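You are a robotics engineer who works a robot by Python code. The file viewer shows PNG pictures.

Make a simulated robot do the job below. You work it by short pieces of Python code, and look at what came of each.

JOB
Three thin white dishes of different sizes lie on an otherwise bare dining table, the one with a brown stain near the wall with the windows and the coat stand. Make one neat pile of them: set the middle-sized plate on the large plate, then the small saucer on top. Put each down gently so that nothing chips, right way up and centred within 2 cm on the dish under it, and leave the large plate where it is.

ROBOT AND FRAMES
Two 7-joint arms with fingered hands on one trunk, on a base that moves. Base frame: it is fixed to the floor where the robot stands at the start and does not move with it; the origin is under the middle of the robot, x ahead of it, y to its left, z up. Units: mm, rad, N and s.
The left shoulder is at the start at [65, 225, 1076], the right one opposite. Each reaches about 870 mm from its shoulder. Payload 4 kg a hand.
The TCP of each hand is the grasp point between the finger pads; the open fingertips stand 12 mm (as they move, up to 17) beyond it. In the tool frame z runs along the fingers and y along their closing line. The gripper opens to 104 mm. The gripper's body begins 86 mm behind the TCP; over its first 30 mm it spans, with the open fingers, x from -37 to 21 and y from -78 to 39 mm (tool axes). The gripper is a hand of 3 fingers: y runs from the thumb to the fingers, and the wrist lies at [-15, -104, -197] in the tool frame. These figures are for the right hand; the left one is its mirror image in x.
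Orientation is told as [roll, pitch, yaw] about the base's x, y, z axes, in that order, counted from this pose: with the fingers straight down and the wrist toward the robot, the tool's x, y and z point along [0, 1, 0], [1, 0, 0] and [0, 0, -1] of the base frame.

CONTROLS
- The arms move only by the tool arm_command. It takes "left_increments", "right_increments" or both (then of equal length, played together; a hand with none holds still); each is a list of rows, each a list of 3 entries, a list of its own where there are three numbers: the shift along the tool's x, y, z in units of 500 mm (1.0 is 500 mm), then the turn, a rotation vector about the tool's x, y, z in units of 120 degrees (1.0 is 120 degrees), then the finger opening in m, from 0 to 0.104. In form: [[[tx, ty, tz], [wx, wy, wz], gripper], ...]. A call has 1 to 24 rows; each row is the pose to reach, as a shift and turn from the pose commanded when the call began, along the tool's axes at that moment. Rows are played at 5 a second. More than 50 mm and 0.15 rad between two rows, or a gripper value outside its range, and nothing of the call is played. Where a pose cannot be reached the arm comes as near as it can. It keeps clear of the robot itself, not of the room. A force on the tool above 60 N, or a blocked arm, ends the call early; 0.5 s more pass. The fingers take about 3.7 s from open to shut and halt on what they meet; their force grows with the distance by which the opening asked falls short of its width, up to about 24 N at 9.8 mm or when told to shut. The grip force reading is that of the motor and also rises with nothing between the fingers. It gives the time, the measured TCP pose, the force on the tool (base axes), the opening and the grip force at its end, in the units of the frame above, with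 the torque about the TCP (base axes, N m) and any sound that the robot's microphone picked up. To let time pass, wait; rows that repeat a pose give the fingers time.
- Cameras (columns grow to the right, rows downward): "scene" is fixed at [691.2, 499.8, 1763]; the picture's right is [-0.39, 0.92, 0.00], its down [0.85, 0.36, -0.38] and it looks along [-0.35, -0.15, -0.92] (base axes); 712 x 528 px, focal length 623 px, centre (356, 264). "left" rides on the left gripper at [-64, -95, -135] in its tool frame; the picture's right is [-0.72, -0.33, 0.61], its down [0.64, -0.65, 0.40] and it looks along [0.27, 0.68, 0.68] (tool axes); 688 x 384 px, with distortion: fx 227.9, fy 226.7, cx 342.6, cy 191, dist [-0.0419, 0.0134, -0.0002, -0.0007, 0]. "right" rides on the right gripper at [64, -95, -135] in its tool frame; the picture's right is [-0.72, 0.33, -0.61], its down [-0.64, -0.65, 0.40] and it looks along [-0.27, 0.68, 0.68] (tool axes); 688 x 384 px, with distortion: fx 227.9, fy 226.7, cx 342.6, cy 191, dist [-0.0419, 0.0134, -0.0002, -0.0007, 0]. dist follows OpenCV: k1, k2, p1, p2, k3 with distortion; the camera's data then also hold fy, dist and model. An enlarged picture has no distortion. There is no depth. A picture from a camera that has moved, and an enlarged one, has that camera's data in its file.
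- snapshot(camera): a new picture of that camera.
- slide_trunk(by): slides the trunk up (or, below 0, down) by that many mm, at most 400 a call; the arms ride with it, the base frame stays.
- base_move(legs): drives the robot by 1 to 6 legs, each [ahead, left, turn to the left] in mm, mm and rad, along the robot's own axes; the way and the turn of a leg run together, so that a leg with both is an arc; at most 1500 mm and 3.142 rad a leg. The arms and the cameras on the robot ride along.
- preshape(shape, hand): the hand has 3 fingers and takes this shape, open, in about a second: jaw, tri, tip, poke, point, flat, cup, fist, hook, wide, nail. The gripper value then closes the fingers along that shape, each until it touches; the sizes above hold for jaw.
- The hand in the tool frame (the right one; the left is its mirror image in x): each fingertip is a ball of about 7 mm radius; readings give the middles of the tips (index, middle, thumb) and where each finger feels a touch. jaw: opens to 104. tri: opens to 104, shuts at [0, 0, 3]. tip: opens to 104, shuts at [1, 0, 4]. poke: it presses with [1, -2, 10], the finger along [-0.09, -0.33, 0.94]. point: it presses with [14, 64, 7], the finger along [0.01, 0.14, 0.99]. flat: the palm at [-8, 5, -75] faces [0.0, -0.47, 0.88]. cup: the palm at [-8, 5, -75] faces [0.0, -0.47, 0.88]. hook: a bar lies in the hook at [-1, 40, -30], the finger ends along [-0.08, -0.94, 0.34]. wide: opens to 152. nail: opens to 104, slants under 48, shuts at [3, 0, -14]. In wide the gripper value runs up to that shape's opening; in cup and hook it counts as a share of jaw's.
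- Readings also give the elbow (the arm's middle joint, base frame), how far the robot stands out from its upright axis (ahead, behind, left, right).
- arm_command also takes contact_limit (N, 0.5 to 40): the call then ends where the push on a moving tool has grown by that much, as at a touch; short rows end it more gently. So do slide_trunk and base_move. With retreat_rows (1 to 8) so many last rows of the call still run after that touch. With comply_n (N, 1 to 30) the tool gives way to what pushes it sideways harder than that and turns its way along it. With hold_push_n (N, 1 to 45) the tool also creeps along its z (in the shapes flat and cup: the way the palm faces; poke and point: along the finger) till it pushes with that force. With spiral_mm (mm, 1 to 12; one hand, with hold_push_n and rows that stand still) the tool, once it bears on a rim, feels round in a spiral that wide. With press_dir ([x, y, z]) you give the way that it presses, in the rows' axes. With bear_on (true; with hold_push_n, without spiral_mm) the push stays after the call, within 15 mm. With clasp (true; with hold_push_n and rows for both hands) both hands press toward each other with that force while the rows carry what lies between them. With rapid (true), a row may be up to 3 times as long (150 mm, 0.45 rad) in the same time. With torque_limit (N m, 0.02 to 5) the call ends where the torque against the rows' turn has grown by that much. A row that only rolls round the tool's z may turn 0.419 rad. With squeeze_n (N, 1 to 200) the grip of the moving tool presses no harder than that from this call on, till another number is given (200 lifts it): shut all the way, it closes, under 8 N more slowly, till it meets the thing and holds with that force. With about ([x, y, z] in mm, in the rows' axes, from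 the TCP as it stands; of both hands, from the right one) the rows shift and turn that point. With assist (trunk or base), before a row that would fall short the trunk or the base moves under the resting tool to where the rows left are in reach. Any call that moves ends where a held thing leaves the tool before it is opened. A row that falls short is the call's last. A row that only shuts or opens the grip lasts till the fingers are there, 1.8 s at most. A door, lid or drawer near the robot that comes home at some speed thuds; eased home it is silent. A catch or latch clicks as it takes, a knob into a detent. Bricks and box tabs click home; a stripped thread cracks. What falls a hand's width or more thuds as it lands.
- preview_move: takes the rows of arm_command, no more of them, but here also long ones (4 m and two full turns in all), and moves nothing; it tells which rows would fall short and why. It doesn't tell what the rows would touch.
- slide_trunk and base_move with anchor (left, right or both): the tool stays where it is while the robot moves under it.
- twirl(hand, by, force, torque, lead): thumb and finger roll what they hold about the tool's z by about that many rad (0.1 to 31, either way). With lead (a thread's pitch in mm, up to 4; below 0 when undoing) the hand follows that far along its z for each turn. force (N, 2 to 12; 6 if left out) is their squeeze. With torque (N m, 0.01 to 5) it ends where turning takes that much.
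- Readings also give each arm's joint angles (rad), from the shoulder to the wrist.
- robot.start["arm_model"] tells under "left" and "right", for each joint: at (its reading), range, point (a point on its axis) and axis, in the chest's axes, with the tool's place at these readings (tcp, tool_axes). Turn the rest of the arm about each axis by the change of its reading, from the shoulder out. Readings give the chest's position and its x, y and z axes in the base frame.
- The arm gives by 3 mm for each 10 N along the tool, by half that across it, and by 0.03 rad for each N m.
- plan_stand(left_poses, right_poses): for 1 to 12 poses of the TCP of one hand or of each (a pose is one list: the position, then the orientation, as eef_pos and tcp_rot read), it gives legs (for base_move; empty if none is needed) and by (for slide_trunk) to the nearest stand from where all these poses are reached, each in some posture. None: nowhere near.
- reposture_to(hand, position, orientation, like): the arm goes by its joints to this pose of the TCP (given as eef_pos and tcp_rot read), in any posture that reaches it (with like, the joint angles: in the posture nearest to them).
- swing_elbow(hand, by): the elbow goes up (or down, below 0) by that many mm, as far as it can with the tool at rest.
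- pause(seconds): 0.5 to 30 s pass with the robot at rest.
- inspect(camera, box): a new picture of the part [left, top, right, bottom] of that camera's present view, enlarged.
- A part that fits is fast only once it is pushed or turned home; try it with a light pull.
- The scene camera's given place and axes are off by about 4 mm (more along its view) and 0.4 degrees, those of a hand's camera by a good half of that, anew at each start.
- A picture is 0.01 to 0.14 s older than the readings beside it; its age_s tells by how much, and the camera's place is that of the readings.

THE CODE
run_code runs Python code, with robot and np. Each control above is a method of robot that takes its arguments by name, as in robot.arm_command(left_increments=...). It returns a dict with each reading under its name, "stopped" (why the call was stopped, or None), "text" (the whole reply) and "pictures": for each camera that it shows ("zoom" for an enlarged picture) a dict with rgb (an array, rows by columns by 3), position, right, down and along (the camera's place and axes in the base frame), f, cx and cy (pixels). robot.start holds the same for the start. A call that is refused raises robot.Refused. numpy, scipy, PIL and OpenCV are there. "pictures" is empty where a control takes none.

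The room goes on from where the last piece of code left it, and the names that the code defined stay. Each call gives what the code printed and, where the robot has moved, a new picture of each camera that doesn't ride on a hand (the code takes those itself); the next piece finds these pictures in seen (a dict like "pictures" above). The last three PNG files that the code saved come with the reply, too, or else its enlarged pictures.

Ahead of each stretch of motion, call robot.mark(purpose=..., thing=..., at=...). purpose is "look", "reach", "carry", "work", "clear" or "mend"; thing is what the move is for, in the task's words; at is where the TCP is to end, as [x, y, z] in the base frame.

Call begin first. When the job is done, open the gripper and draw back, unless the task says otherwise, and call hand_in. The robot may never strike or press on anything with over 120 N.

Request:
begin()

```text
The code runs in /workdir/runs/start0.
time: 0.0
left_eef_pos: [386.6, 474.1, 978.4]
left_tcp_rot: [-0.001, 0.001, 0.0]
left_ft_force: [-0.1, 0.3, -0.8]
left_torque: [0.02, -0.02, 0.01]
left_finger_gap: 103.6
left_finger_force: 0.0
left_shape: jaw
left_fingertips: [[-5.3, 58.0, 2.9], [11.2, 58.4, 4.5], [0.4, -59.2, 1.9]]
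left_joint angles: [-0.227, 1.152, 0.855, 2.162, 1.363, -1.665, 0.213]
left_elbow: [39.2, 528.3, 966.0]
right_eef_pos: [607.7, 66.3, 976.0]
right_tcp_rot: [-0.002, 0.001, 0.0]
right_ft_force: [0.3, -0.2, 0.7]
right_torque: [0.02, 0.01, 0.0]
right_finger_gap: 103.7
right_finger_force: 0.1
right_shape: jaw
right_fingertips: [[6.0, 57.7, 3.3], [-12.1, 59.6, 4.2], [0.4, -59.1, 2.2]]
right_joint angles: [1.393, 0.386, -0.857, 1.555, 0.766, -1.758, 1.169]
right_elbow: [410.1, -236.2, 1059.6]
trunk travel left (down, up): [-491.0, 449.0]
robot x, y, heading: [-1.7, -2.4, -0.006]
stands out: [684.0, 305.0, 594.0, 307.0]
chest position: [2.0, 2.7, 1075.0]
chest axes: [[1.0, 0.0, -0.0021], [0.0, 1.0, -0.0021], [0.0021, 0.0021, 1.0]]
at 0 s; pictures: scene
```

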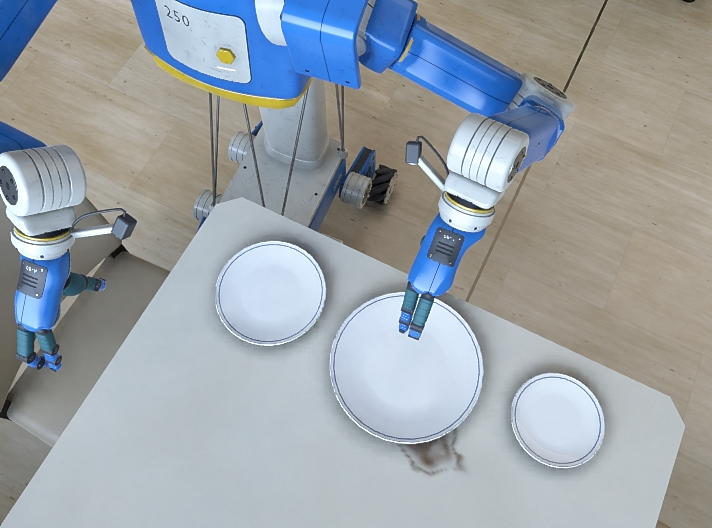

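```python
import pprint
print(robot.start.keys())
pprint.pprint({k:v for k,v in robot.start.items() if k not in('pictures','text')})
from PIL import Image
S0=robot.start['pictures']['scene']
print({k:v for k,v in S0.items() if k!='rgb'})
l=robot.snapshot(camera='left'); r=robot.snapshot(camera='right')
print(l['text'])
L0=l['pictures']['left'];R0=r['pictures']['right']
print({k:v for k,v in L0.items() if k!='rgb'})
print({k:v for k,v in R0.items() if k!='rgb'})
Image.fromarray(L0['rgb']).resize((1376,768),Image.LANCZOS).save('l0.png');Image.fromarray(R0['rgb']).resize((1376,768),Image.LANCZOS).save('r0.png')
Image.fromarray(S0['rgb']).resize((1424,1056),Image.LANCZOS).save('s0.png')
```

```text
dict_keys(['stopped', 'text', 'time', 'left_eef_pos', 'left_tcp_rot', 'left_ft_force', 'left_torque', 'left_finger_gap', 'left_finger_force', 'left_shape', 'left_fingertips', 'left_joint angles', 'left_elbow', 'right_eef_pos', 'right_tcp_rot', 'right_ft_force', 'right_torque', 'right_finger_gap', 'right_finger_force', 'right_shape', 'right_fingertips', 'right_joint angles', 'right_elbow', 'trunk travel left (down, up)', 'robot x, y, heading', 'stands out', 'chest position', 'chest axes', 'pictures', 'arm_model'])
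{'arm_model': {'left': {'at': [-0.22742,
                               1.15104,
                               0.85539,
                               2.16264,
                               1.36258,
                               -1.66539,
                               0.21328],
                        'axis': [[0.0006, -0.9547, -0.2975],
                                 [0.9747, 0.0671, -0.2132],
                                 [0.1478, -0.909, 0.3897],
                                 [0.6258, -0.2192, -0.7486],
                                 [-0.7181, 0.2129, -0.6626],
                                 [-0.1687, -0.9769, -0.131],
                                 [-0.6043, -0.0025, 0.7967]],
                        'point': [[67.7, 152.7, 1.3],
                                  [63.0, 222.6, 2.0],
                                  [48.9, 309.8, -35.4],
                                  [38.7, 524.1, -106.6],
                                  [121.4, 530.9, -39.5],
                                  [277.6, 484.5, 104.7],
                                  [310.9, 484.7, 60.9]],
                        'range': [[-1.15192, 2.96706],
                                  [-0.40143, 2.56563],
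                                  [-2.56563, 2.56563],
                                  [0.03491, 2.51327],
                                  [-2.86234, 2.86234],
                                  [-2.00713, 2.00713],
                                  [-3.00197, 3.00197]],
                        'slides': [False,
                                   False,
                                   False,
                                   False,
                                   False,
                                   False,
                                   False],
                        'tcp': [382.7, 470.1, -92.3],
                        'tool_axes': [[0.0, 1.0, 0.0032],
                                      [1.0, -0.0001, 0.0031],
                                      [0.0031, 0.0032, -1.0]]},
               'right': {'at': [1.3933,
                                0.38607,
                                -0.85608,
                                1.55509,
                                0.76672,
                                -1.75772,
                                1.1692],
                         'axis': [[-0.0006, -0.956, 0.2935],
                                  [-0.1746, -0.2889, -0.9413],
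                                  [0.981, -0.1338, -0.1409],
                                  [0.076, -0.403, 0.912],
                                  [0.1941, 0.9031, 0.3829],
                                  [0.7333, -0.3929, 0.5549],
                                  [0.6042, 0.0022, -0.7969]],
                         'point': [[67.7, -157.3, 0.7],
                                   [88.0, -222.3, 16.9],
                                   [182.2, -235.1, 3.3],
                                   [407.3, -237.9, -16.7],
                                   [456.5, -149.9, 18.2],
                                   [498.8, 46.7, 101.5],
                                   [532.0, 46.8, 57.7]],
                         'range': [[-1.15192, 2.96706],
                                   [-0.40143, 2.56563],
                                   [-2.56563, 2.56563],
                                   [0.03491, 2.51327],
                                   [-2.86234, 2.86234],
                                   [-2.00713, 2.00713],
                                   [-3.00197, 3.00197]],
                         'slides': [False,
                                    False,
                                    False,
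                                    False,
                                    False,
                                    False,
                                    False],
                         'tcp': [603.8, 62.3, -95.4],
                         'tool_axes': [[0.0004, 1.0, 0.0031],
                                       [1.0, -0.0005, 0.0029],
                                       [0.0029, 0.0031, -1.0]]}},
 'chest axes': [[1.0, 0.0, -0.0021],
                [0.0, 1.0, -0.0021],
                [0.0021, 0.0021, 1.0]],
 'chest position': [2.0, 2.7, 1075.0],
 'left_eef_pos': [386.6, 474.1, 978.4],
 'left_elbow': [39.2, 528.3, 966.0],
 'left_finger_force': 0.0,
 'left_finger_gap': 103.6,
 'left_fingertips': [[-5.3, 58.0, 2.9], [11.2, 58.4, 4.5], [0.4, -59.2, 1.9]],
 'left_ft_force': [-0.1, 0.3, -0.8],
 'left_joint angles': [-0.227, 1.152, 0.855, 2.162, 1.363, -1.665, 0.213],
 'left_shape': 'jaw',
 'left_tcp_rot': [-0.001, 0.001, 0.0],
 'left_torque': [0.02, -0.02, 0.01],
 'right_eef_pos': [607.7, 66.3, 976.0],
 'right_elbow': [410.1, -236.2, 1059.6],
 'right_finger_force': 0.1,
 'right_finger_gap': 103.7,
 'right_fingertips': [[6.0, 57.7, 3.3], [-12.1, 59.6, 4.2], [0.4, -59.1, 2.2]],
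 'right_ft_force': [0.3, -0.2, 0.7],
 'right_joint angles': [1.393, 0.386, -0.857, 1.555, 0.766, -1.758, 1.169],
 'right_shape': 'jaw',
 'right_tcp_rot': [-0.002, 0.001, 0.0],
 'right_torque': [0.02, 0.01, 0.0],
 'robot x, y, heading': [-1.7, -2.4, -0.006],
 'stands out': [684.0, 305.0, 594.0, 307.0],
 'stopped': None,
 'time': 0.0,
 'trunk travel left (down, up)': [-491.0, 449.0]}
{'position': array([ 691.2,  499.8, 1763. ]), 'right': array([-0.3867,  0.9222,  0.    ]), 'down': array([ 0.852 ,  0.3572, -0.3827]), 'along': array([-0.3529, -0.148 , -0.9239]), 'f': 623.3, 'cx': 356.0, 'cy': 264.0, 'age_s': 0.033}
taken
{'position': array([ 293.5,  409.6, 1115.1]), 'right': array([-0.3258, -0.7197, -0.6131]), 'down': array([-0.6524,  0.6406, -0.4051]), 'along': array([ 0.6843,  0.268 , -0.6781]), 'f': 227.9, 'cx': 342.6, 'cy': 191.0, 'fy': 226.7, 'dist': array([-0.0419,  0.0134, -0.0002, -0.0007,  0.    ]), 'model': 'radial', 'age_s': 0.042}
{'position': array([ 514.4,  129.9, 1110.9]), 'right': array([ 0.3255, -0.7184,  0.6148]), 'down': array([-0.6542, -0.6406, -0.4022]), 'along': array([ 0.6828, -0.2713, -0.6785]), 'f': 227.9, 'cx': 342.6, 'cy': 191.0, 'fy': 226.7, 'dist': array([-0.0419,  0.0134, -0.0002, -0.0007,  0.    ]), 'model': 'radial', 'age_s': 0.041}
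at 0 s; pictures: l0.png, r0.png, s0.png
```

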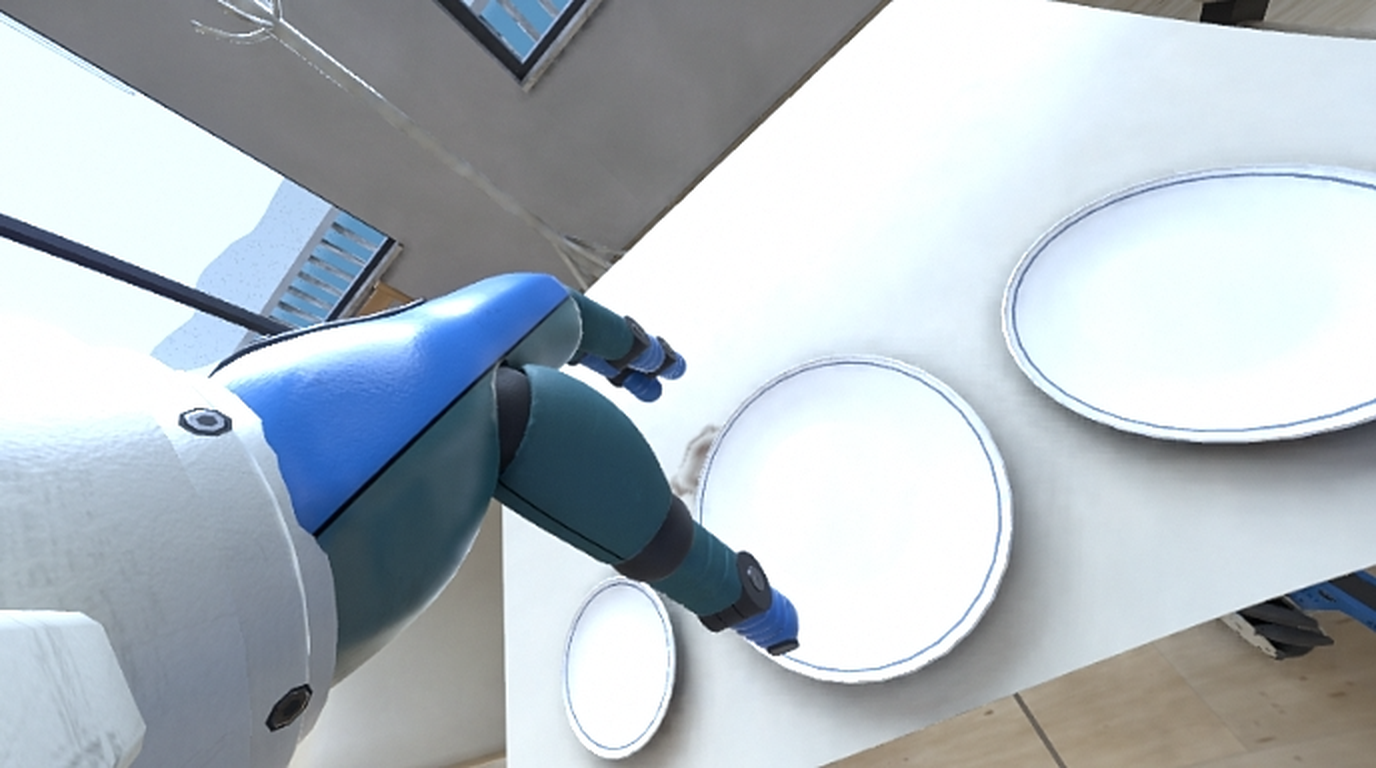

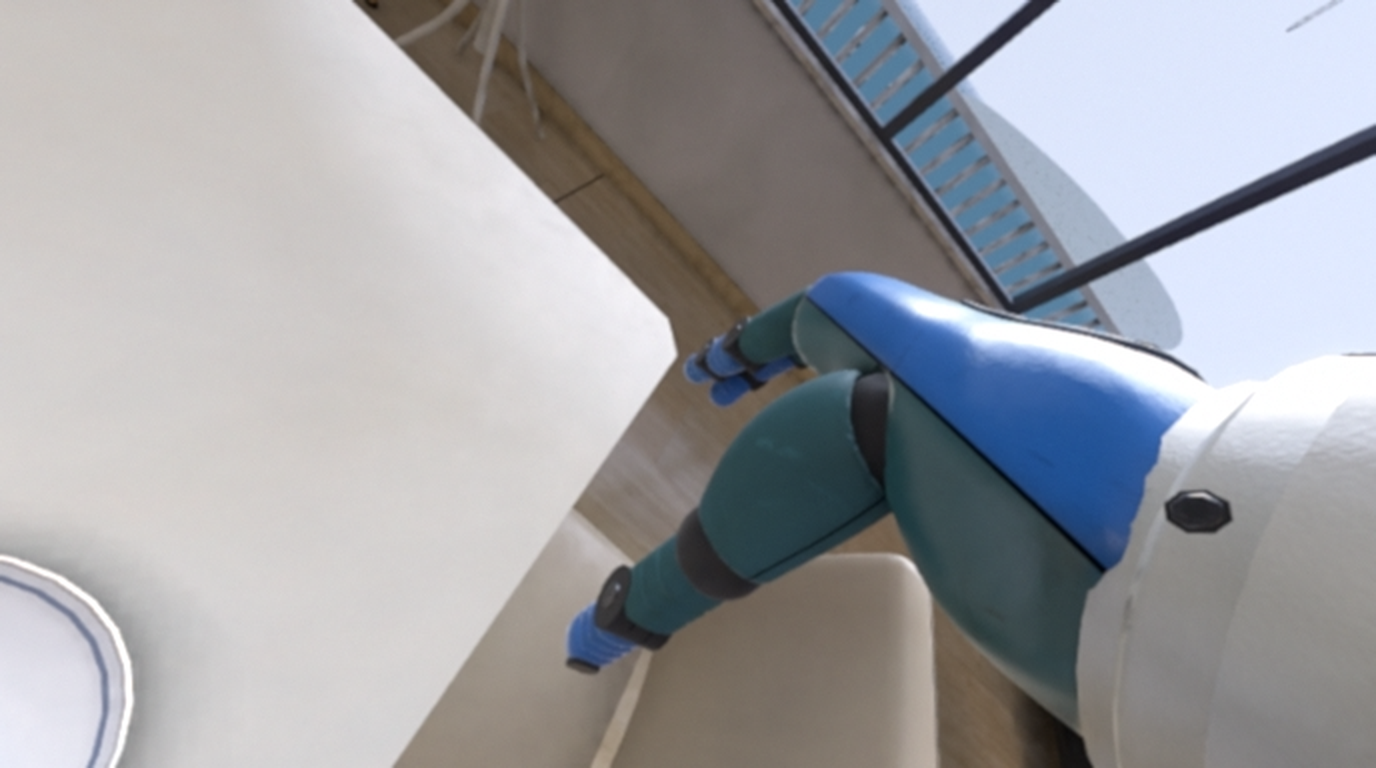

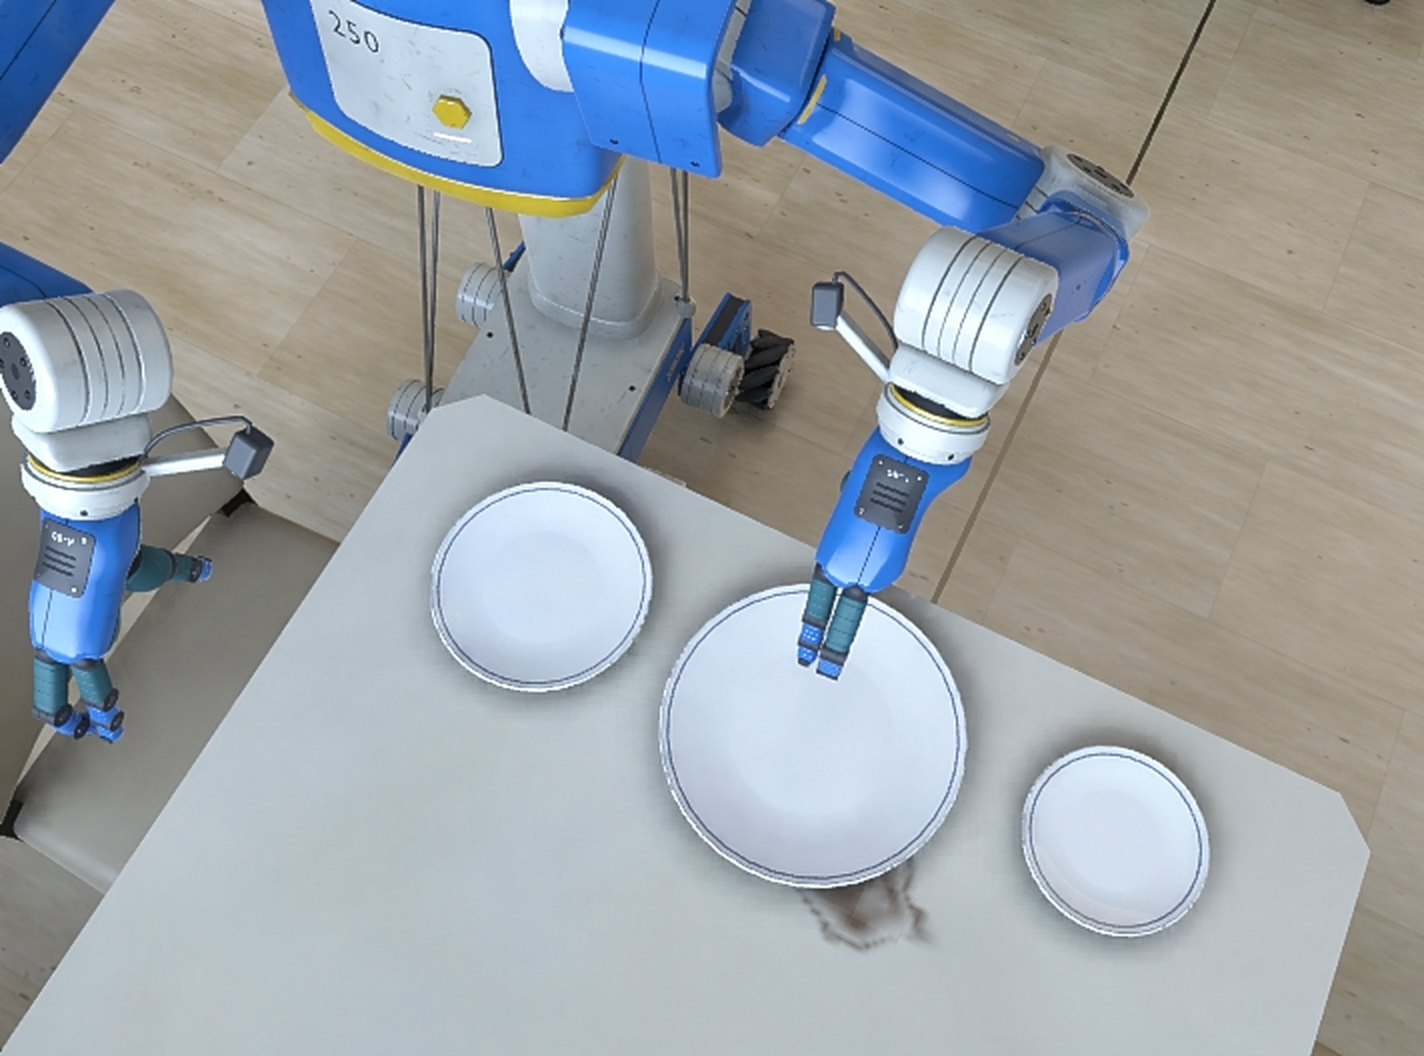

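```python
Z={}
for n,b in dict(mid=[200,225,340,360],big=[315,275,500,460],small=[495,360,620,480]).items():
    z=robot.inspect(camera='scene',box=b)
    Z[n]=z['pictures']['zoom']
    print({k:(v if k!='rgb' else v.shape) for k,v in Z[n].items()})
    Image.fromarray(Z[n]['rgb']).save(f'z_{n}.png')
```

```text
{'position': array([ 691.2,  499.8, 1763. ]), 'right': array([-0.3867,  0.9222,  0.    ]), 'down': array([ 0.852 ,  0.3572, -0.3827]), 'along': array([-0.3529, -0.148 , -0.9239]), 'f': 2437.8, 'cx': 692.4, 'cy': 152.5, 'age_s': 0.033, 'rgb': (528, 712, 3)}
{'position': array([ 691.2,  499.8, 1763. ]), 'right': array([-0.3867,  0.9222,  0.    ]), 'down': array([ 0.852 ,  0.3572, -0.3827]), 'along': array([-0.3529, -0.148 , -0.9239]), 'f': 1779.0, 'cx': 209.0, 'cy': -31.4, 'age_s': 0.033, 'rgb': (528, 712, 3)}
{'position': array([ 691.2,  499.8, 1763. ]), 'right': array([-0.3867,  0.9222,  0.    ]), 'down': array([ 0.852 ,  0.3572, -0.3827]), 'along': array([-0.3529, -0.148 , -0.9239]), 'f': 2742.6, 'cx': -530.6, 'cy': -422.4, 'age_s': 0.033, 'rgb': (528, 712, 3)}
at 0 s; pictures: z_mid.png, z_big.png, z_small.png
```

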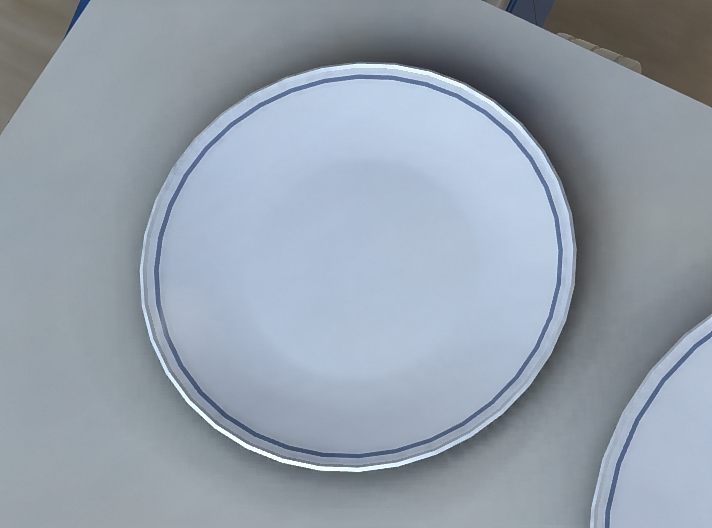

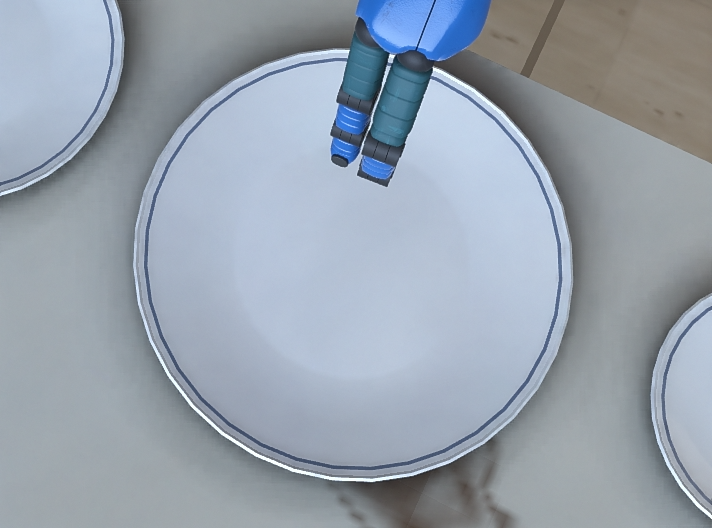

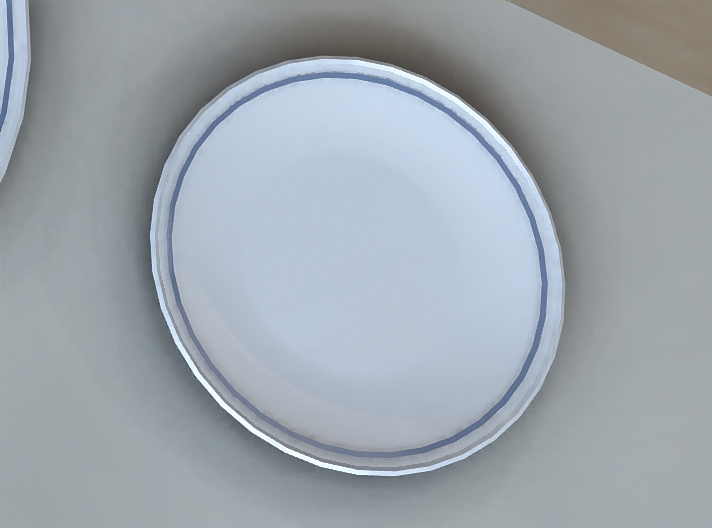

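```python
ZL={}
for n,b in dict(mid=[490,60,688,240],big=[335,165,520,350],small=[260,275,360,384]).items():
    z=robot.inspect(camera='left',box=b)
    ZL[n]=z['pictures']['zoom']
    print({k:(v if k!='rgb' else v.shape) for k,v in ZL[n].items()})
    Image.fromarray(ZL[n]['rgb']).resize((1376,768),Image.LANCZOS).save(f'zl_{n}.png')
```

```text
{'position': array([ 293.5,  409.6, 1115.1]), 'right': array([-0.3258, -0.7197, -0.6131]), 'down': array([-0.6524,  0.6406, -0.4051]), 'along': array([ 0.6843,  0.268 , -0.6781]), 'f': 465.0, 'cx': -58.2, 'cy': 278.0, 'age_s': 0.042, 'rgb': (382, 688, 3)}
{'position': array([ 293.5,  409.6, 1115.1]), 'right': array([-0.3258, -0.7197, -0.6131]), 'down': array([-0.6524,  0.6406, -0.4051]), 'along': array([ 0.6843,  0.268 , -0.6781]), 'f': 453.9, 'cx': 168.8, 'cy': 53.2, 'age_s': 0.042, 'rgb': (382, 688, 3)}
{'position': array([ 293.5,  409.6, 1115.1]), 'right': array([-0.3258, -0.7197, -0.6131]), 'down': array([-0.6524,  0.6406, -0.4051]), 'along': array([ 0.6843,  0.268 , -0.6781]), 'f': 761.6, 'cx': 455.5, 'cy': -284.1, 'age_s': 0.042, 'rgb': (382, 688, 3)}
at 0 s; pictures: zl_mid.png, zl_big.png, zl_small.png
```

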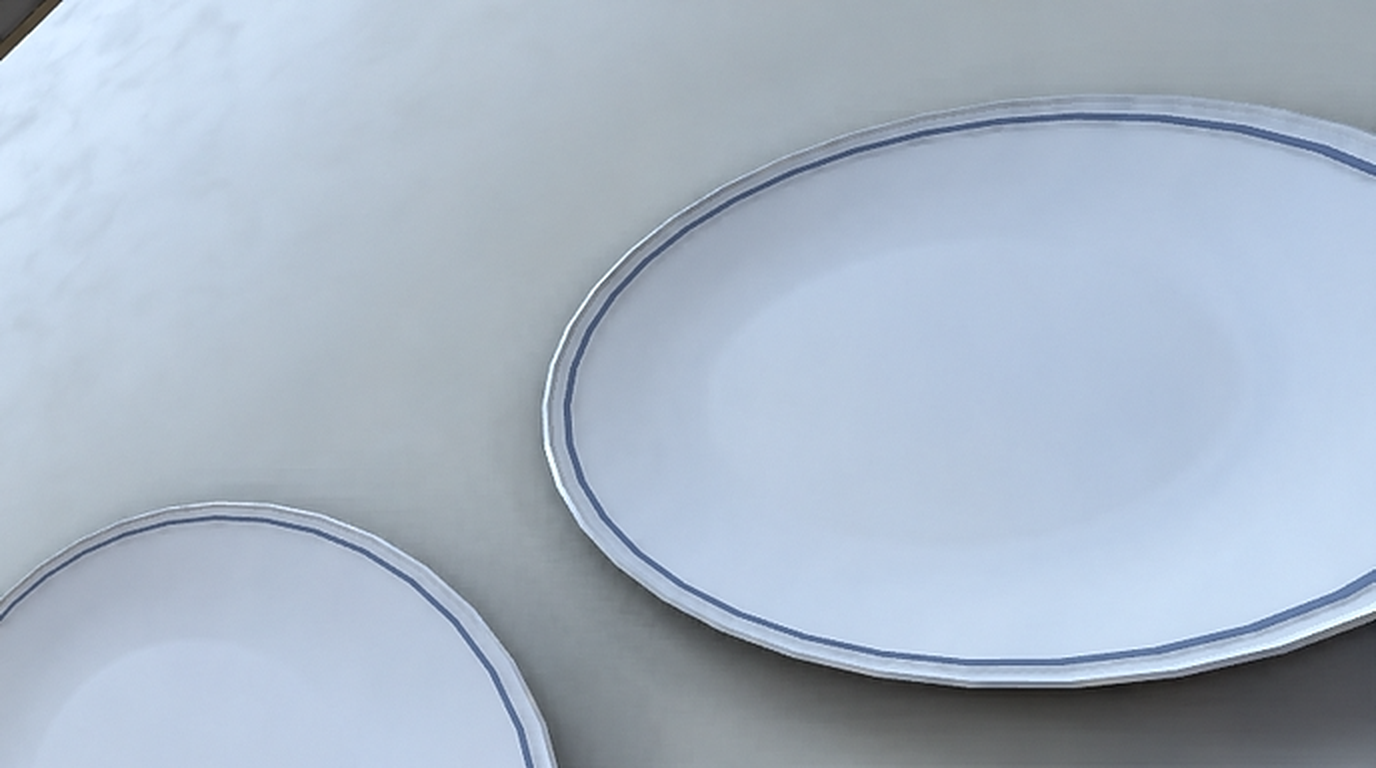

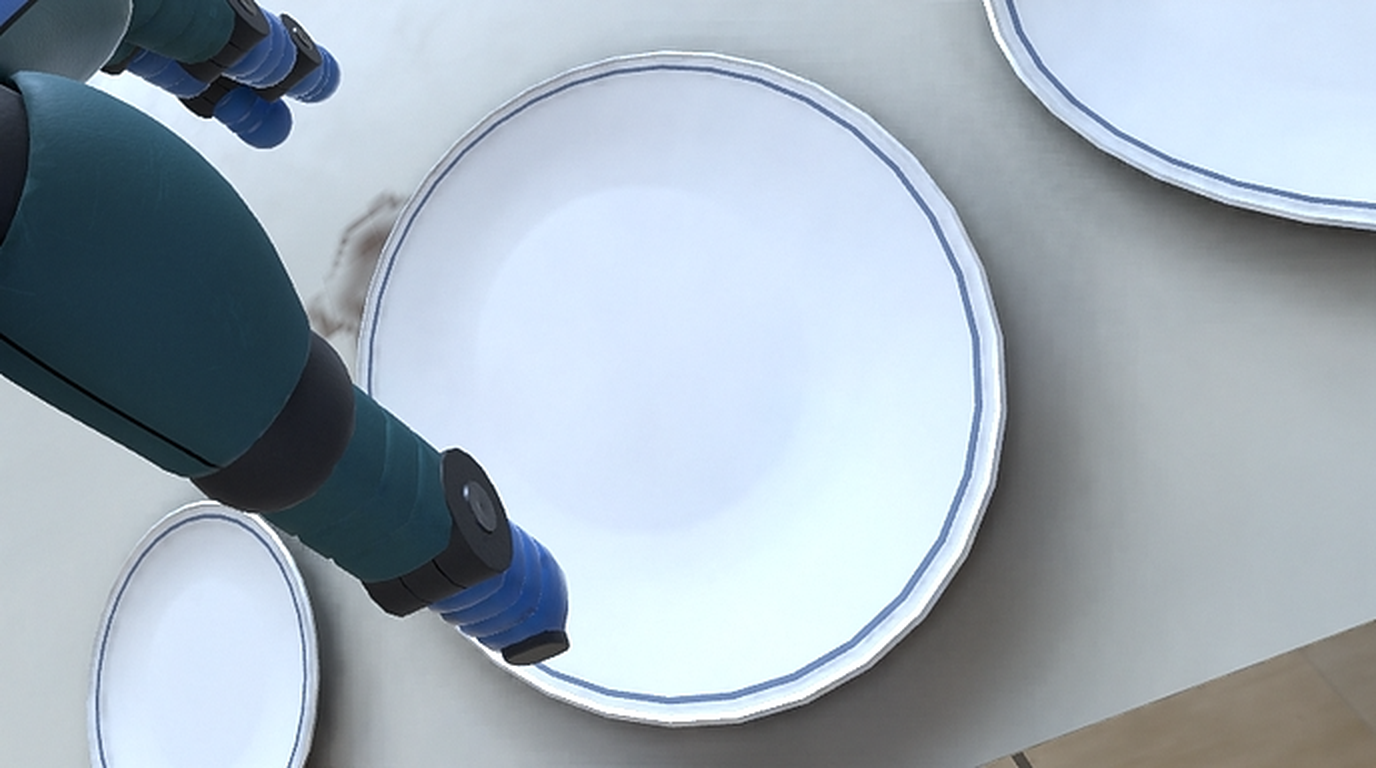

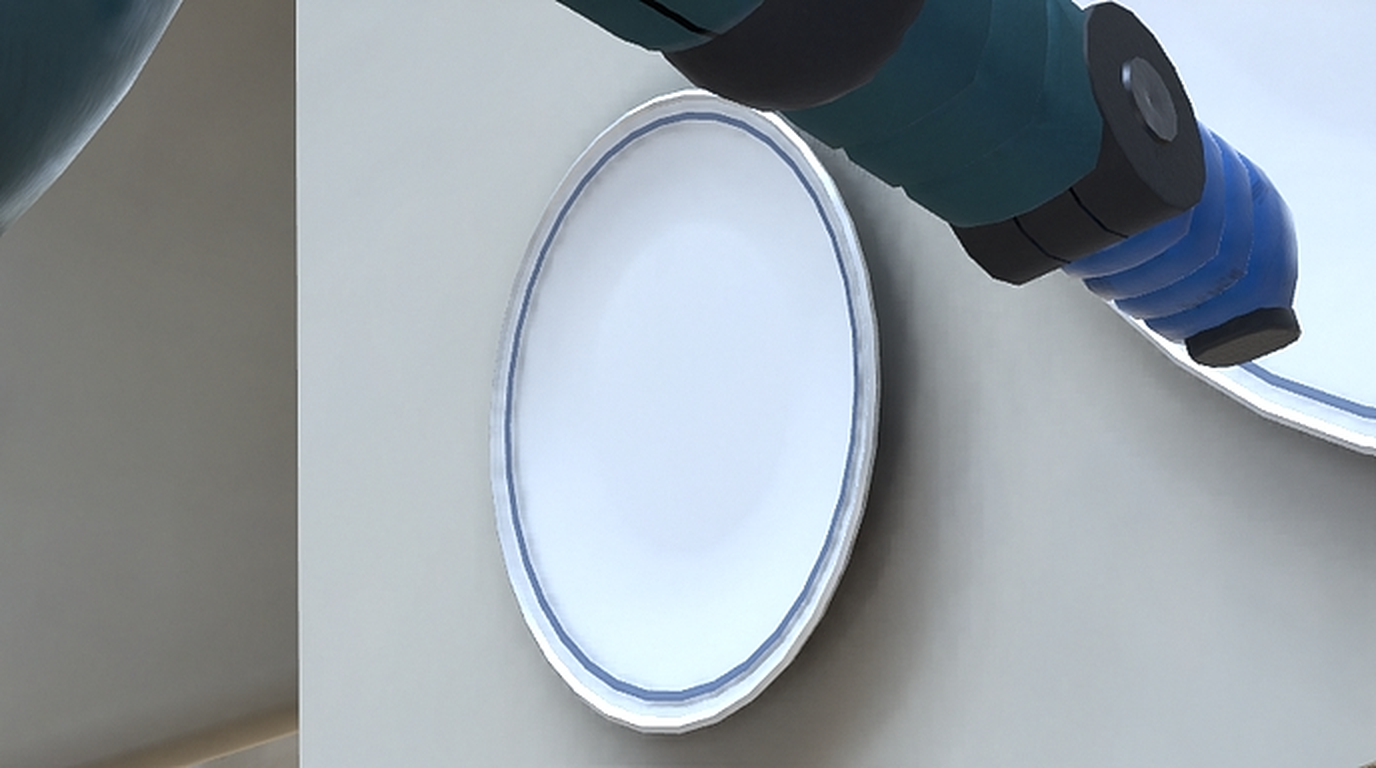

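```python
import cv2
from scipy.optimize import least_squares
from scipy.ndimage import map_coordinates, gaussian_filter, gaussian_filter1d
def ray(P,u,v):
    u=np.asarray(u,float);v=np.asarray(v,float)
    fy=P.get('fy',P['f'])
    if 'dist' in P:
        K=np.array([[P['f'],0,P['cx']],[0,fy,P['cy']],[0,0,1]])
        q=cv2.undistortPoints(np.stack([u,v],-1).reshape(-1,1,2),K,np.array(P['dist'])).reshape(u.shape+(2,))
        x,y=q[...,0],q[...,1]
    else:
        x=(u-P['cx'])/P['f'];y=(v-P['cy'])/fy
    d=x[...,None]*P['right']+y[...,None]*P['down']+P['along']
    return d/np.linalg.norm(d,axis=-1,keepdims=True)
def onz(P,u,v,z):
    d=ray(P,u,v);t=(z-P['position'][2])/d[...,2]
    return P['position']+t[...,None]*d
def proj(P,X):
    X=np.asarray(X,float)-P['position']
    z=X@P['along'];x=X@P['right']/z;y=X@P['down']/z
    if 'dist' in P:
        k1,k2,p1,p2,k3=P['dist'];r2=x*x+y*y;c=1+k1*r2+k2*r2*r2+k3*r2**3
        x,y=x*c+2*p1*x*y+p2*(r2+2*x*x),y*c+p1*(r2+2*y*y)+2*p2*x*y
    return np.stack([P['cx']+P['f']*x,P['cy']+P.get('fy',P['f'])*y],-1)
def circ(c,r,n=180):
    a=np.linspace(0,2*np.pi,n,endpoint=False)
    return np.array(c)+r*np.stack([np.cos(a),np.sin(a),0*a],-1)
def ringpts(P,seed,sc=1,w=7):
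    seed=np.array(seed,np.float32)/sc
    (cx,cy),(A,B),an=cv2.fitEllipse(seed)
    an=np.radians(an);R=np.array([[np.cos(an),-np.sin(an)],[np.sin(an),np.cos(an)]])
    t=np.linspace(0,2*np.pi,240,endpoint=False)
    p=np.stack([A/2*np.cos(t),B/2*np.sin(t)],-1)@R.T+[cx,cy]
    nn=np.stack([B*np.cos(t),A*np.sin(t)],-1)@R.T;nn/=np.linalg.norm(nn,axis=1,keepdims=True)
    return refine(P,p,nn,w)
def refine(P,p,nn,w=7):
    im=P['rgb'].astype(float);H,W=im.shape[:2]
    out=[]
    s=np.arange(-w,w+.01,.25)
    for q,n in zip(p,nn):
        xy=q+s[:,None]*n
        if xy.min()<1 or xy[:,0].max()>W-2 or xy[:,1].max()>H-2: continue
        r=map_coordinates(im[...,0],[xy[:,1],xy[:,0]],order=1);b=map_coordinates(im[...,2],[xy[:,1],xy[:,0]],order=1)
        g=gaussian_filter1d(r-0.3*b,3);i=np.argmin(g)
        if 3<i<len(s)-4 and 20<b[i]-r[i]<80 and r[i]>50 and r[:i].max()>r[i]+25 and r[i:].max()>r[i]+25: out.append(xy[i])
    return np.array(out)
seedS=dict(mid=[(360,76),(560,250),(360,456),(157,270),(215,137),(503,122),(500,400),(210,405)],
 big=[(340,60),(561,260),(360,468),(146,260),(200,122),(505,130),(500,412),(205,405)],
 small=[(330,75),(544,290),(385,455),(170,240),(215,122),(480,140),(500,410),(230,390)])
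seedL=dict(mid=[(1100,117),(567,410),(1020,662),(1370,170),(1370,578),(700,222),(690,590)],
 big=[(670,67),(978,380),(690,699),(372,350),(440,178),(880,150),(880,622)],
 small=[(695,117),(857,370),(665,697),(508,440),(570,200),(810,172),(800,590),(545,610)])
RP={};fit={}
for n in Z:
    a=ringpts(Z[n],seedS[n]);b=ringpts(ZL[n],seedL[n],2,5)
    RP[n]=(a,b)
    def res(p):
        o=[]
        for P,q in ((Z[n],a),(ZL[n],b)):
            X=onz(P,q[:,0],q[:,1],p[2]);o.append(np.hypot(X[:,0]-p[0],X[:,1]-p[1])-p[3])
        return np.concatenate(o)
    c=onz(Z[n],a[:,0],a[:,1],780).mean(0)
    f=least_squares(res,[c[0],c[1],780,90],loss='soft_l1')
    fit[n]=f.x
    print(n,len(a),len(b),f.x.round(1),np.abs(f.fun).mean().round(2))
    for P,q in ((Z[n],a),(ZL[n],b)):
        X=onz(P,q[:,0],q[:,1],f.x[2])
        g=least_squares(lambda p:np.hypot(X[:,0]-p[0],X[:,1]-p[1])-p[2],[c[0],c[1],90],loss='soft_l1')
        print('   ',g.x.round(1),np.abs(g.fun).mean().round(2))
```

```text
mid 240 174 [413.2 226.2 766.5  87.8] 0.39
    [413.3 225.9  87.5] 0.11
    [413.2 226.5  88.1] 0.12
big 224 199 [442.6 484.  773.  116.9] 0.56
    [442.8 483.4 116.8] 0.13
    [442.2 485.3 117.3] 0.13
small 240 240 [431.3 733.3 769.6  66.2] 0.55
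    [432.  732.7  66.1] 0.12
    [430.7 733.9  66.2] 0.12
at 0 s; pictures: none, as the robot has not moved
```

```python
def enh(P,name,sc=2):
    g=P['rgb'].astype(float).mean(2)
    h=gaussian_filter(g,1.2)-gaussian_filter(g,10)
    o=np.clip(128+h*40,0,255).astype(np.uint8)
    return o
o=np.vstack([np.hstack([enh(Z[n],n)[:, 100:620] for n in Z])])
Image.fromarray(o).save('e1.png')
o=np.vstack([enh(ZL[n],n) for n in Z])
Image.fromarray(o).save('e2.png')
outS=dict(mid=[(370,62),(577,255),(350,472),(140,275)],big=[(340,48),(573,260),(360,483),(134,262)],small=[(335,56),(565,290),(385,477),(150,240)])
outL=dict(mid=[(1100,94),(541,412),(1020,688)],big=[(670,50),(1007,380),(700,727),(357,350)],small=[(695,88),(882,370),(665,735),(489,440)])
for n in Z:
    for P,q in ((Z[n],np.array(outS[n])),(ZL[n],np.array(outL[n])/2)):
        X=onz(P,q[:,0],q[:,1],fit[n][2]+1)
        print(n,np.hypot(*(X[:,:2]-fit[n][:2]).T).round(1))
```

```text
mid [94.2 94.7 94.8 94.6]
mid [94.3 95.5 96.6]
big [123.5 123.5 124.9 124. ]
big [123.4 124.  126.4 124.9]
small [72.6 72.4 74.  73.8]
small [72.4 75.2 75.  73.3]
at 0 s; pictures: e1.png, e2.png
```

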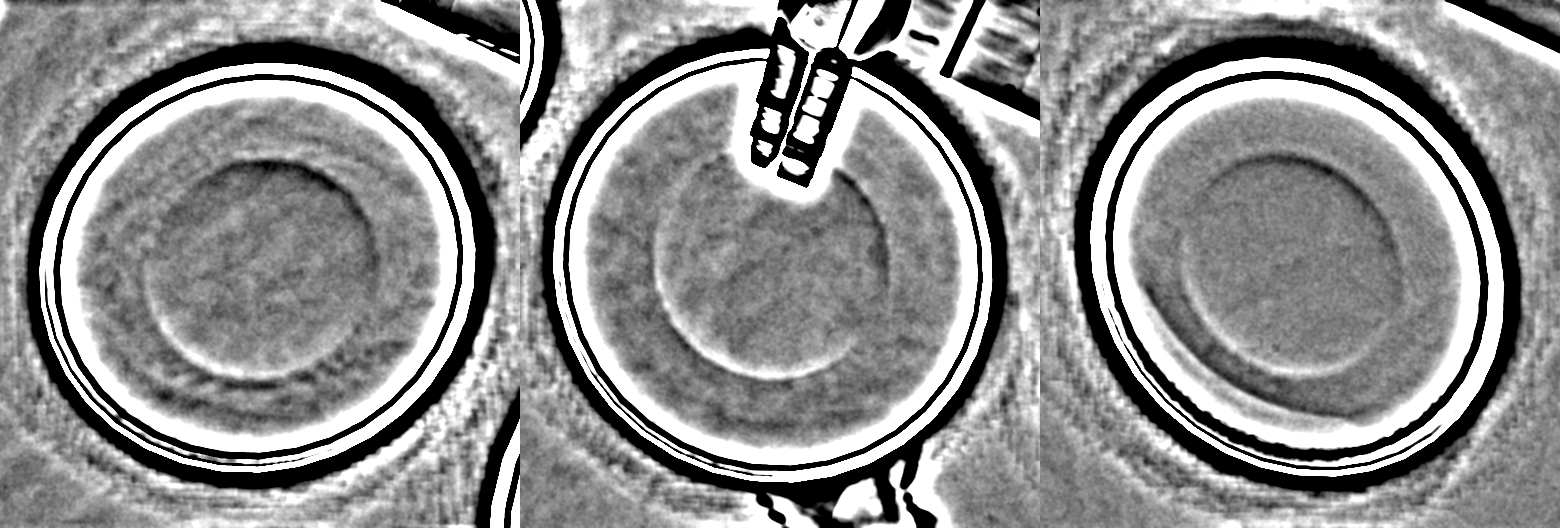

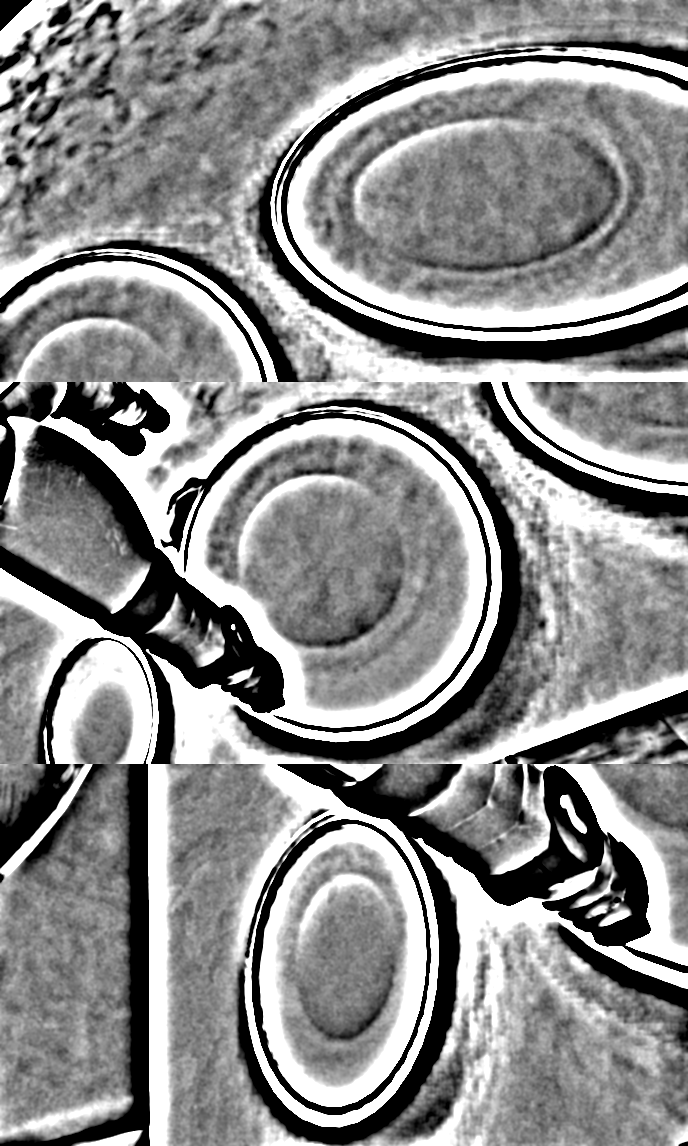

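```python
wS=dict(mid=[(270+100,158),(377+100,255),(250+100,381),(143+100,275),(340+100,183),(180+100,354)],
 big=[(654-420,260),(770-420,380),(889-420,260),(860-420,186),(690-420,346)],
 small=[(1280-940,153),(1399-940,260),(1300-940,376),(1182-940,260),(1360-940,188),(1220-940,340)])
wL=dict(mid=[(354,198),(480,119),(622,185),(470,271),(560,252),(400,141)],
 big=[(325,474-382),(239,560-382),(325,648-382),(404,560-382),(380,622-382),(265,498-382)],
 small=[(348,874-764),(298,950-764),(338,1040-764),(393,960-764),(375,1015-764),(315,897-764)])
for n in Z:
    a=np.array(wS[n]);b=np.array(wL[n])
    def res(p):
        o=[]
        for P,q in ((Z[n],a),(ZL[n],b)):
            X=onz(P,q[:,0],q[:,1],p[2]);o.append(np.hypot(X[:,0]-p[0],X[:,1]-p[1])-p[3])
        return np.concatenate(o)
    f=least_squares(res,fit[n]);print(n,f.x.round(1),f.fun.round(1))
    f=least_squares(lambda p:res([*fit[n][:2],*p]),fit[n][2:]);print('   fixed centre',f.x.round(1),f.fun.round(1))
# table edges
for z in (735,740,745,750,755):
    print(z)
    print(' S near',onz(S0,np.array([487,935,1338])/2,np.array([394,602,792])/2,z)[:,:2].round(1).tolist())
    print(' L near',onz(L0,np.array([820,1015,1370])/2,np.array([766,693,569])/2,z)[:,:2].round(1).tolist())
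    print(' S left',onz(S0,np.array([1370,1312])/2,np.array([852,1054])/2,z)[:,:2].round(1).tolist())
    print(' L left',onz(ZL['small'],np.array([296,299])/2,np.array([5,760])/2,z)[:,:2].round(1).tolist())
    print(' S right',onz(S0,np.array([433,2])/2,np.array([408,1045])/2,z)[:,:2].round(1).tolist())
    print(' R right',onz(R0,np.array([677,393])/2,np.array([355,766])/2,z)[:,:2].round(1).tolist())
```

```text
mid [413.5 225.6 757.7  51.5] [ 0.1 -0.3  0.5 -0.3  0.3 -0.1 -0.2 -0.2  0.6  0.3 -0.8  0.1]
   fixed centre [758.4  51.5] [-0.1 -0.8  0.8  0.2 -0.2  0.5 -0.4 -0.1  0.6  0.1 -0.9  0.1]
big [442.8 484.7 759.5  67.6] [ 0.2 -0.1 -1.1  0.6  0.6  0.1  0.   1.1 -1.  -0.1 -0.3]
   fixed centre [760.2  67.6] [-0.2  0.5 -0.6  0.5  0.7 -0.4  0.3  1.3 -1.5 -0.3 -0.3]
small [431.6 733.5 762.1  38.4] [ 0.8  0.   0.7  0.9  0.1  0.9 -0.4 -1.2  1.3 -1.7 -0.8 -0.5]
   fixed centre [762.4  38.4] [ 0.4 -0.   1.1  0.9 -0.2  1.2 -0.2 -1.1  1.1 -1.8 -1.  -0.3]
735
 S near [[254.9, 88.9], [287.8, 541.3], [316.1, 899.5]]
 L near [[298.9, 598.9], [287.9, 458.7], [273.9, 289.0]]
 S left [[354.1, 933.4], [521.2, 922.8]]
 L left [[665.3, 930.9], [412.8, 949.9]]
 S right [[287.5, 49.2], [900.8, 1.2]]
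 R right [[918.7, 5.5], [487.2, 36.5]]
740
 S near [[257.0, 90.9], [289.7, 541.1], [318.0, 897.6]]
 L near [[298.8, 596.5], [288.0, 458.0], [274.2, 290.6]]
 S left [[355.7, 931.3], [522.0, 920.7]]
 L left [[660.5, 924.1], [411.2, 942.7]]
 S right [[289.4, 51.4], [899.7, 3.6]]
 R right [[913.3, 7.2], [487.6, 37.8]]
745
 S near [[259.1, 92.9], [291.7, 540.9], [319.8, 895.6]]
 L near [[298.8, 594.0], [288.1, 457.4], [274.4, 292.2]]
 S left [[357.4, 929.1], [522.8, 918.7]]
 L left [[655.6, 917.2], [409.6, 935.6]]
 S right [[291.4, 53.6], [898.7, 6.0]]
 R right [[908.0, 8.8], [488.0, 39.0]]
750
 S near [[261.2, 94.9], [293.6, 540.7], [321.6, 893.7]]
 L near [[298.7, 591.5], [288.1, 456.7], [274.7, 293.8]]
 S left [[359.0, 927.0], [523.6, 916.6]]
 L left [[650.7, 910.4], [408.1, 928.5]]
 S right [[293.4, 55.8], [897.7, 8.5]]
 R right [[902.6, 10.5], [488.3, 40.3]]
755
 S near [[263.4, 96.9], [295.6, 540.4], [323.4, 891.7]]
 L near [[298.6, 589.0], [288.2, 456.1], [274.9, 295.4]]
 S left [[360.7, 924.9], [524.5, 914.5]]
 L left [[645.8, 903.5], [406.5, 921.4]]
 S right [[295.3, 58.0], [896.7, 10.9]]
 R right [[897.2, 12.1], [488.7, 41.5]]
at 0 s; pictures: none, as the robot has not moved
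```

```python
from scipy.spatial.transform import Rotation as Rot
RB=np.array([[0,1,0],[1,0,0],[0,0,-1.]]).T
def Rm(rpy): return Rot.from_euler('xyz',rpy).as_matrix()@RB
def rpy(R): return Rot.from_matrix(R@RB.T).as_euler('xyz')
def row(p0,R0_,p,R,g):
    t=R0_.T@(np.array(p,float)-p0)/500
    w=Rot.from_matrix(R0_.T@R).as_rotvec()/np.radians(120)
    return [t.tolist(),w.tolist(),float(g)]
al=0.35
Lp=[[413,320,770,-al,0,0],[443,578,780,-al,0,0],[443,578,830,-al,0,0],[431,733,760,0,0,0],[443,484,780,0,0,0]]
Rp=[[413,132,770,al,0,0],[443,390,780,al,0,0],[443,390,830,al,0,0]]
print(robot.plan_stand(left_poses=Lp,right_poses=Rp)['text'])
st=robot.start
for sh in ([0,0],[-60,200],[-60,350],[-60,450]):
    for h,PP in(('left',Lp),('right',Rp)):
        p0=np.array(st[h+'_eef_pos']);r0=Rm(st[h+'_tcp_rot'])
        rows=[row(p0,r0,np.array(p[:3])-[*sh,0],Rm(p[3:]),.08) for p in PP]
        print(sh,h,robot.preview_move(**{h+'_increments':rows})['text'])
print('wheel L',onz(L0,np.array([1225,1280,1330])/2,np.array([620,657,640])/2,75).round())
print('wheel S',onz(S0,np.array([770,760,650,420])/2,np.array([332,408,472,410])/2,75).round())
z=robot.inspect(camera='left',box=[520,250,688,384]);Image.fromarray(z['pictures']['zoom']['rgb']).resize((1376,768),Image.LANCZOS).save('a.png')
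z=robot.inspect(camera='right',box=[180,120,560,384]);Image.fromarray(z['pictures']['zoom']['rgb']).resize((1376,768),Image.LANCZOS).save('b.png')
z=robot.inspect(camera='scene',box=[170,90,430,290]);Image.fromarray(z['pictures']['zoom']['rgb']).save('c.png')
```

```text
legs: [[0.0, 150.0, 0.0]]
by: 0.0
[0, 0] left every row is in reach
left fingertips at the last pose, as now bent (base frame): [[500.0, 477.0, 779.0], [501.0, 494.0, 778.0], [383.0, 483.0, 780.0]]
[0, 0] right right hand would fall short: row 2, 3 (row 2: the arm would meet the robot's body; short by 36.0 mm and 0.0 rad; no clear posture reaches the last pose from here; it does with the base 71.0 mm ahead and 71.0 to the left; it does with the tool turned by [0.192, 0.175, 0.07] rad about the base axes; with assist the robot looks for a place from which the rows are in reach)
right fingertips at the last pose, as now bent (base frame): [[500.0, 396.0, 831.0], [501.0, 380.0, 824.0], [383.0, 390.0, 830.0]]
[-60, 200] left every row is in reach
left fingertips at the last pose, as now bent (base frame): [[560.0, 277.0, 779.0], [561.0, 294.0, 778.0], [443.0, 283.0, 779.0]]
[-60, 200] right every row is in reach
right fingertips at the last pose, as now bent (base frame): [[560.0, 196.0, 831.0], [561.0, 180.0, 824.0], [443.0, 190.0, 830.0]]
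[-60, 350] left every row is in reach
left fingertips at the last pose, as now bent (base frame): [[560.0, 127.0, 778.0], [561.0, 144.0, 778.0], [443.0, 133.0, 779.0]]
[-60, 350] right every row is in reach
right fingertips at the last pose, as now bent (base frame): [[560.0, 46.0, 831.0], [561.0, 30.0, 824.0], [443.0, 40.0, 829.0]]
[-60, 450] left left hand would fall short: row 1, 2, 3, 5 (row 1: joint 1, 2 at its end (1 is at the shoulder); short by 256.0 mm and 0.14 rad; another posture of the arm reaches the last pose; with assist the robot looks for a place from which the rows are in reach)
left fingertips at the last pose, as now bent (base frame): [[560.0, 27.0, 778.0], [561.0, 44.0, 777.0], [443.0, 33.0, 779.0]]
[-60, 450] right every row is in reach
right fingertips at the last pose, as now bent (base frame): [[560.0, -54.0, 830.0], [561.0, -70.0, 824.0], [443.0, -60.0, 829.0]]
wheel L [[249. 241.  75.]
 [197. 232.  75.]
 [196. 177.  75.]]
wheel S [[-295.  185.   75.]
 [-165.  220.   75.]
 [  -1.  109.   75.]
 [  39. -257.   75.]]
at 0 s; pictures: scene, a.png, b.png, c.png
```

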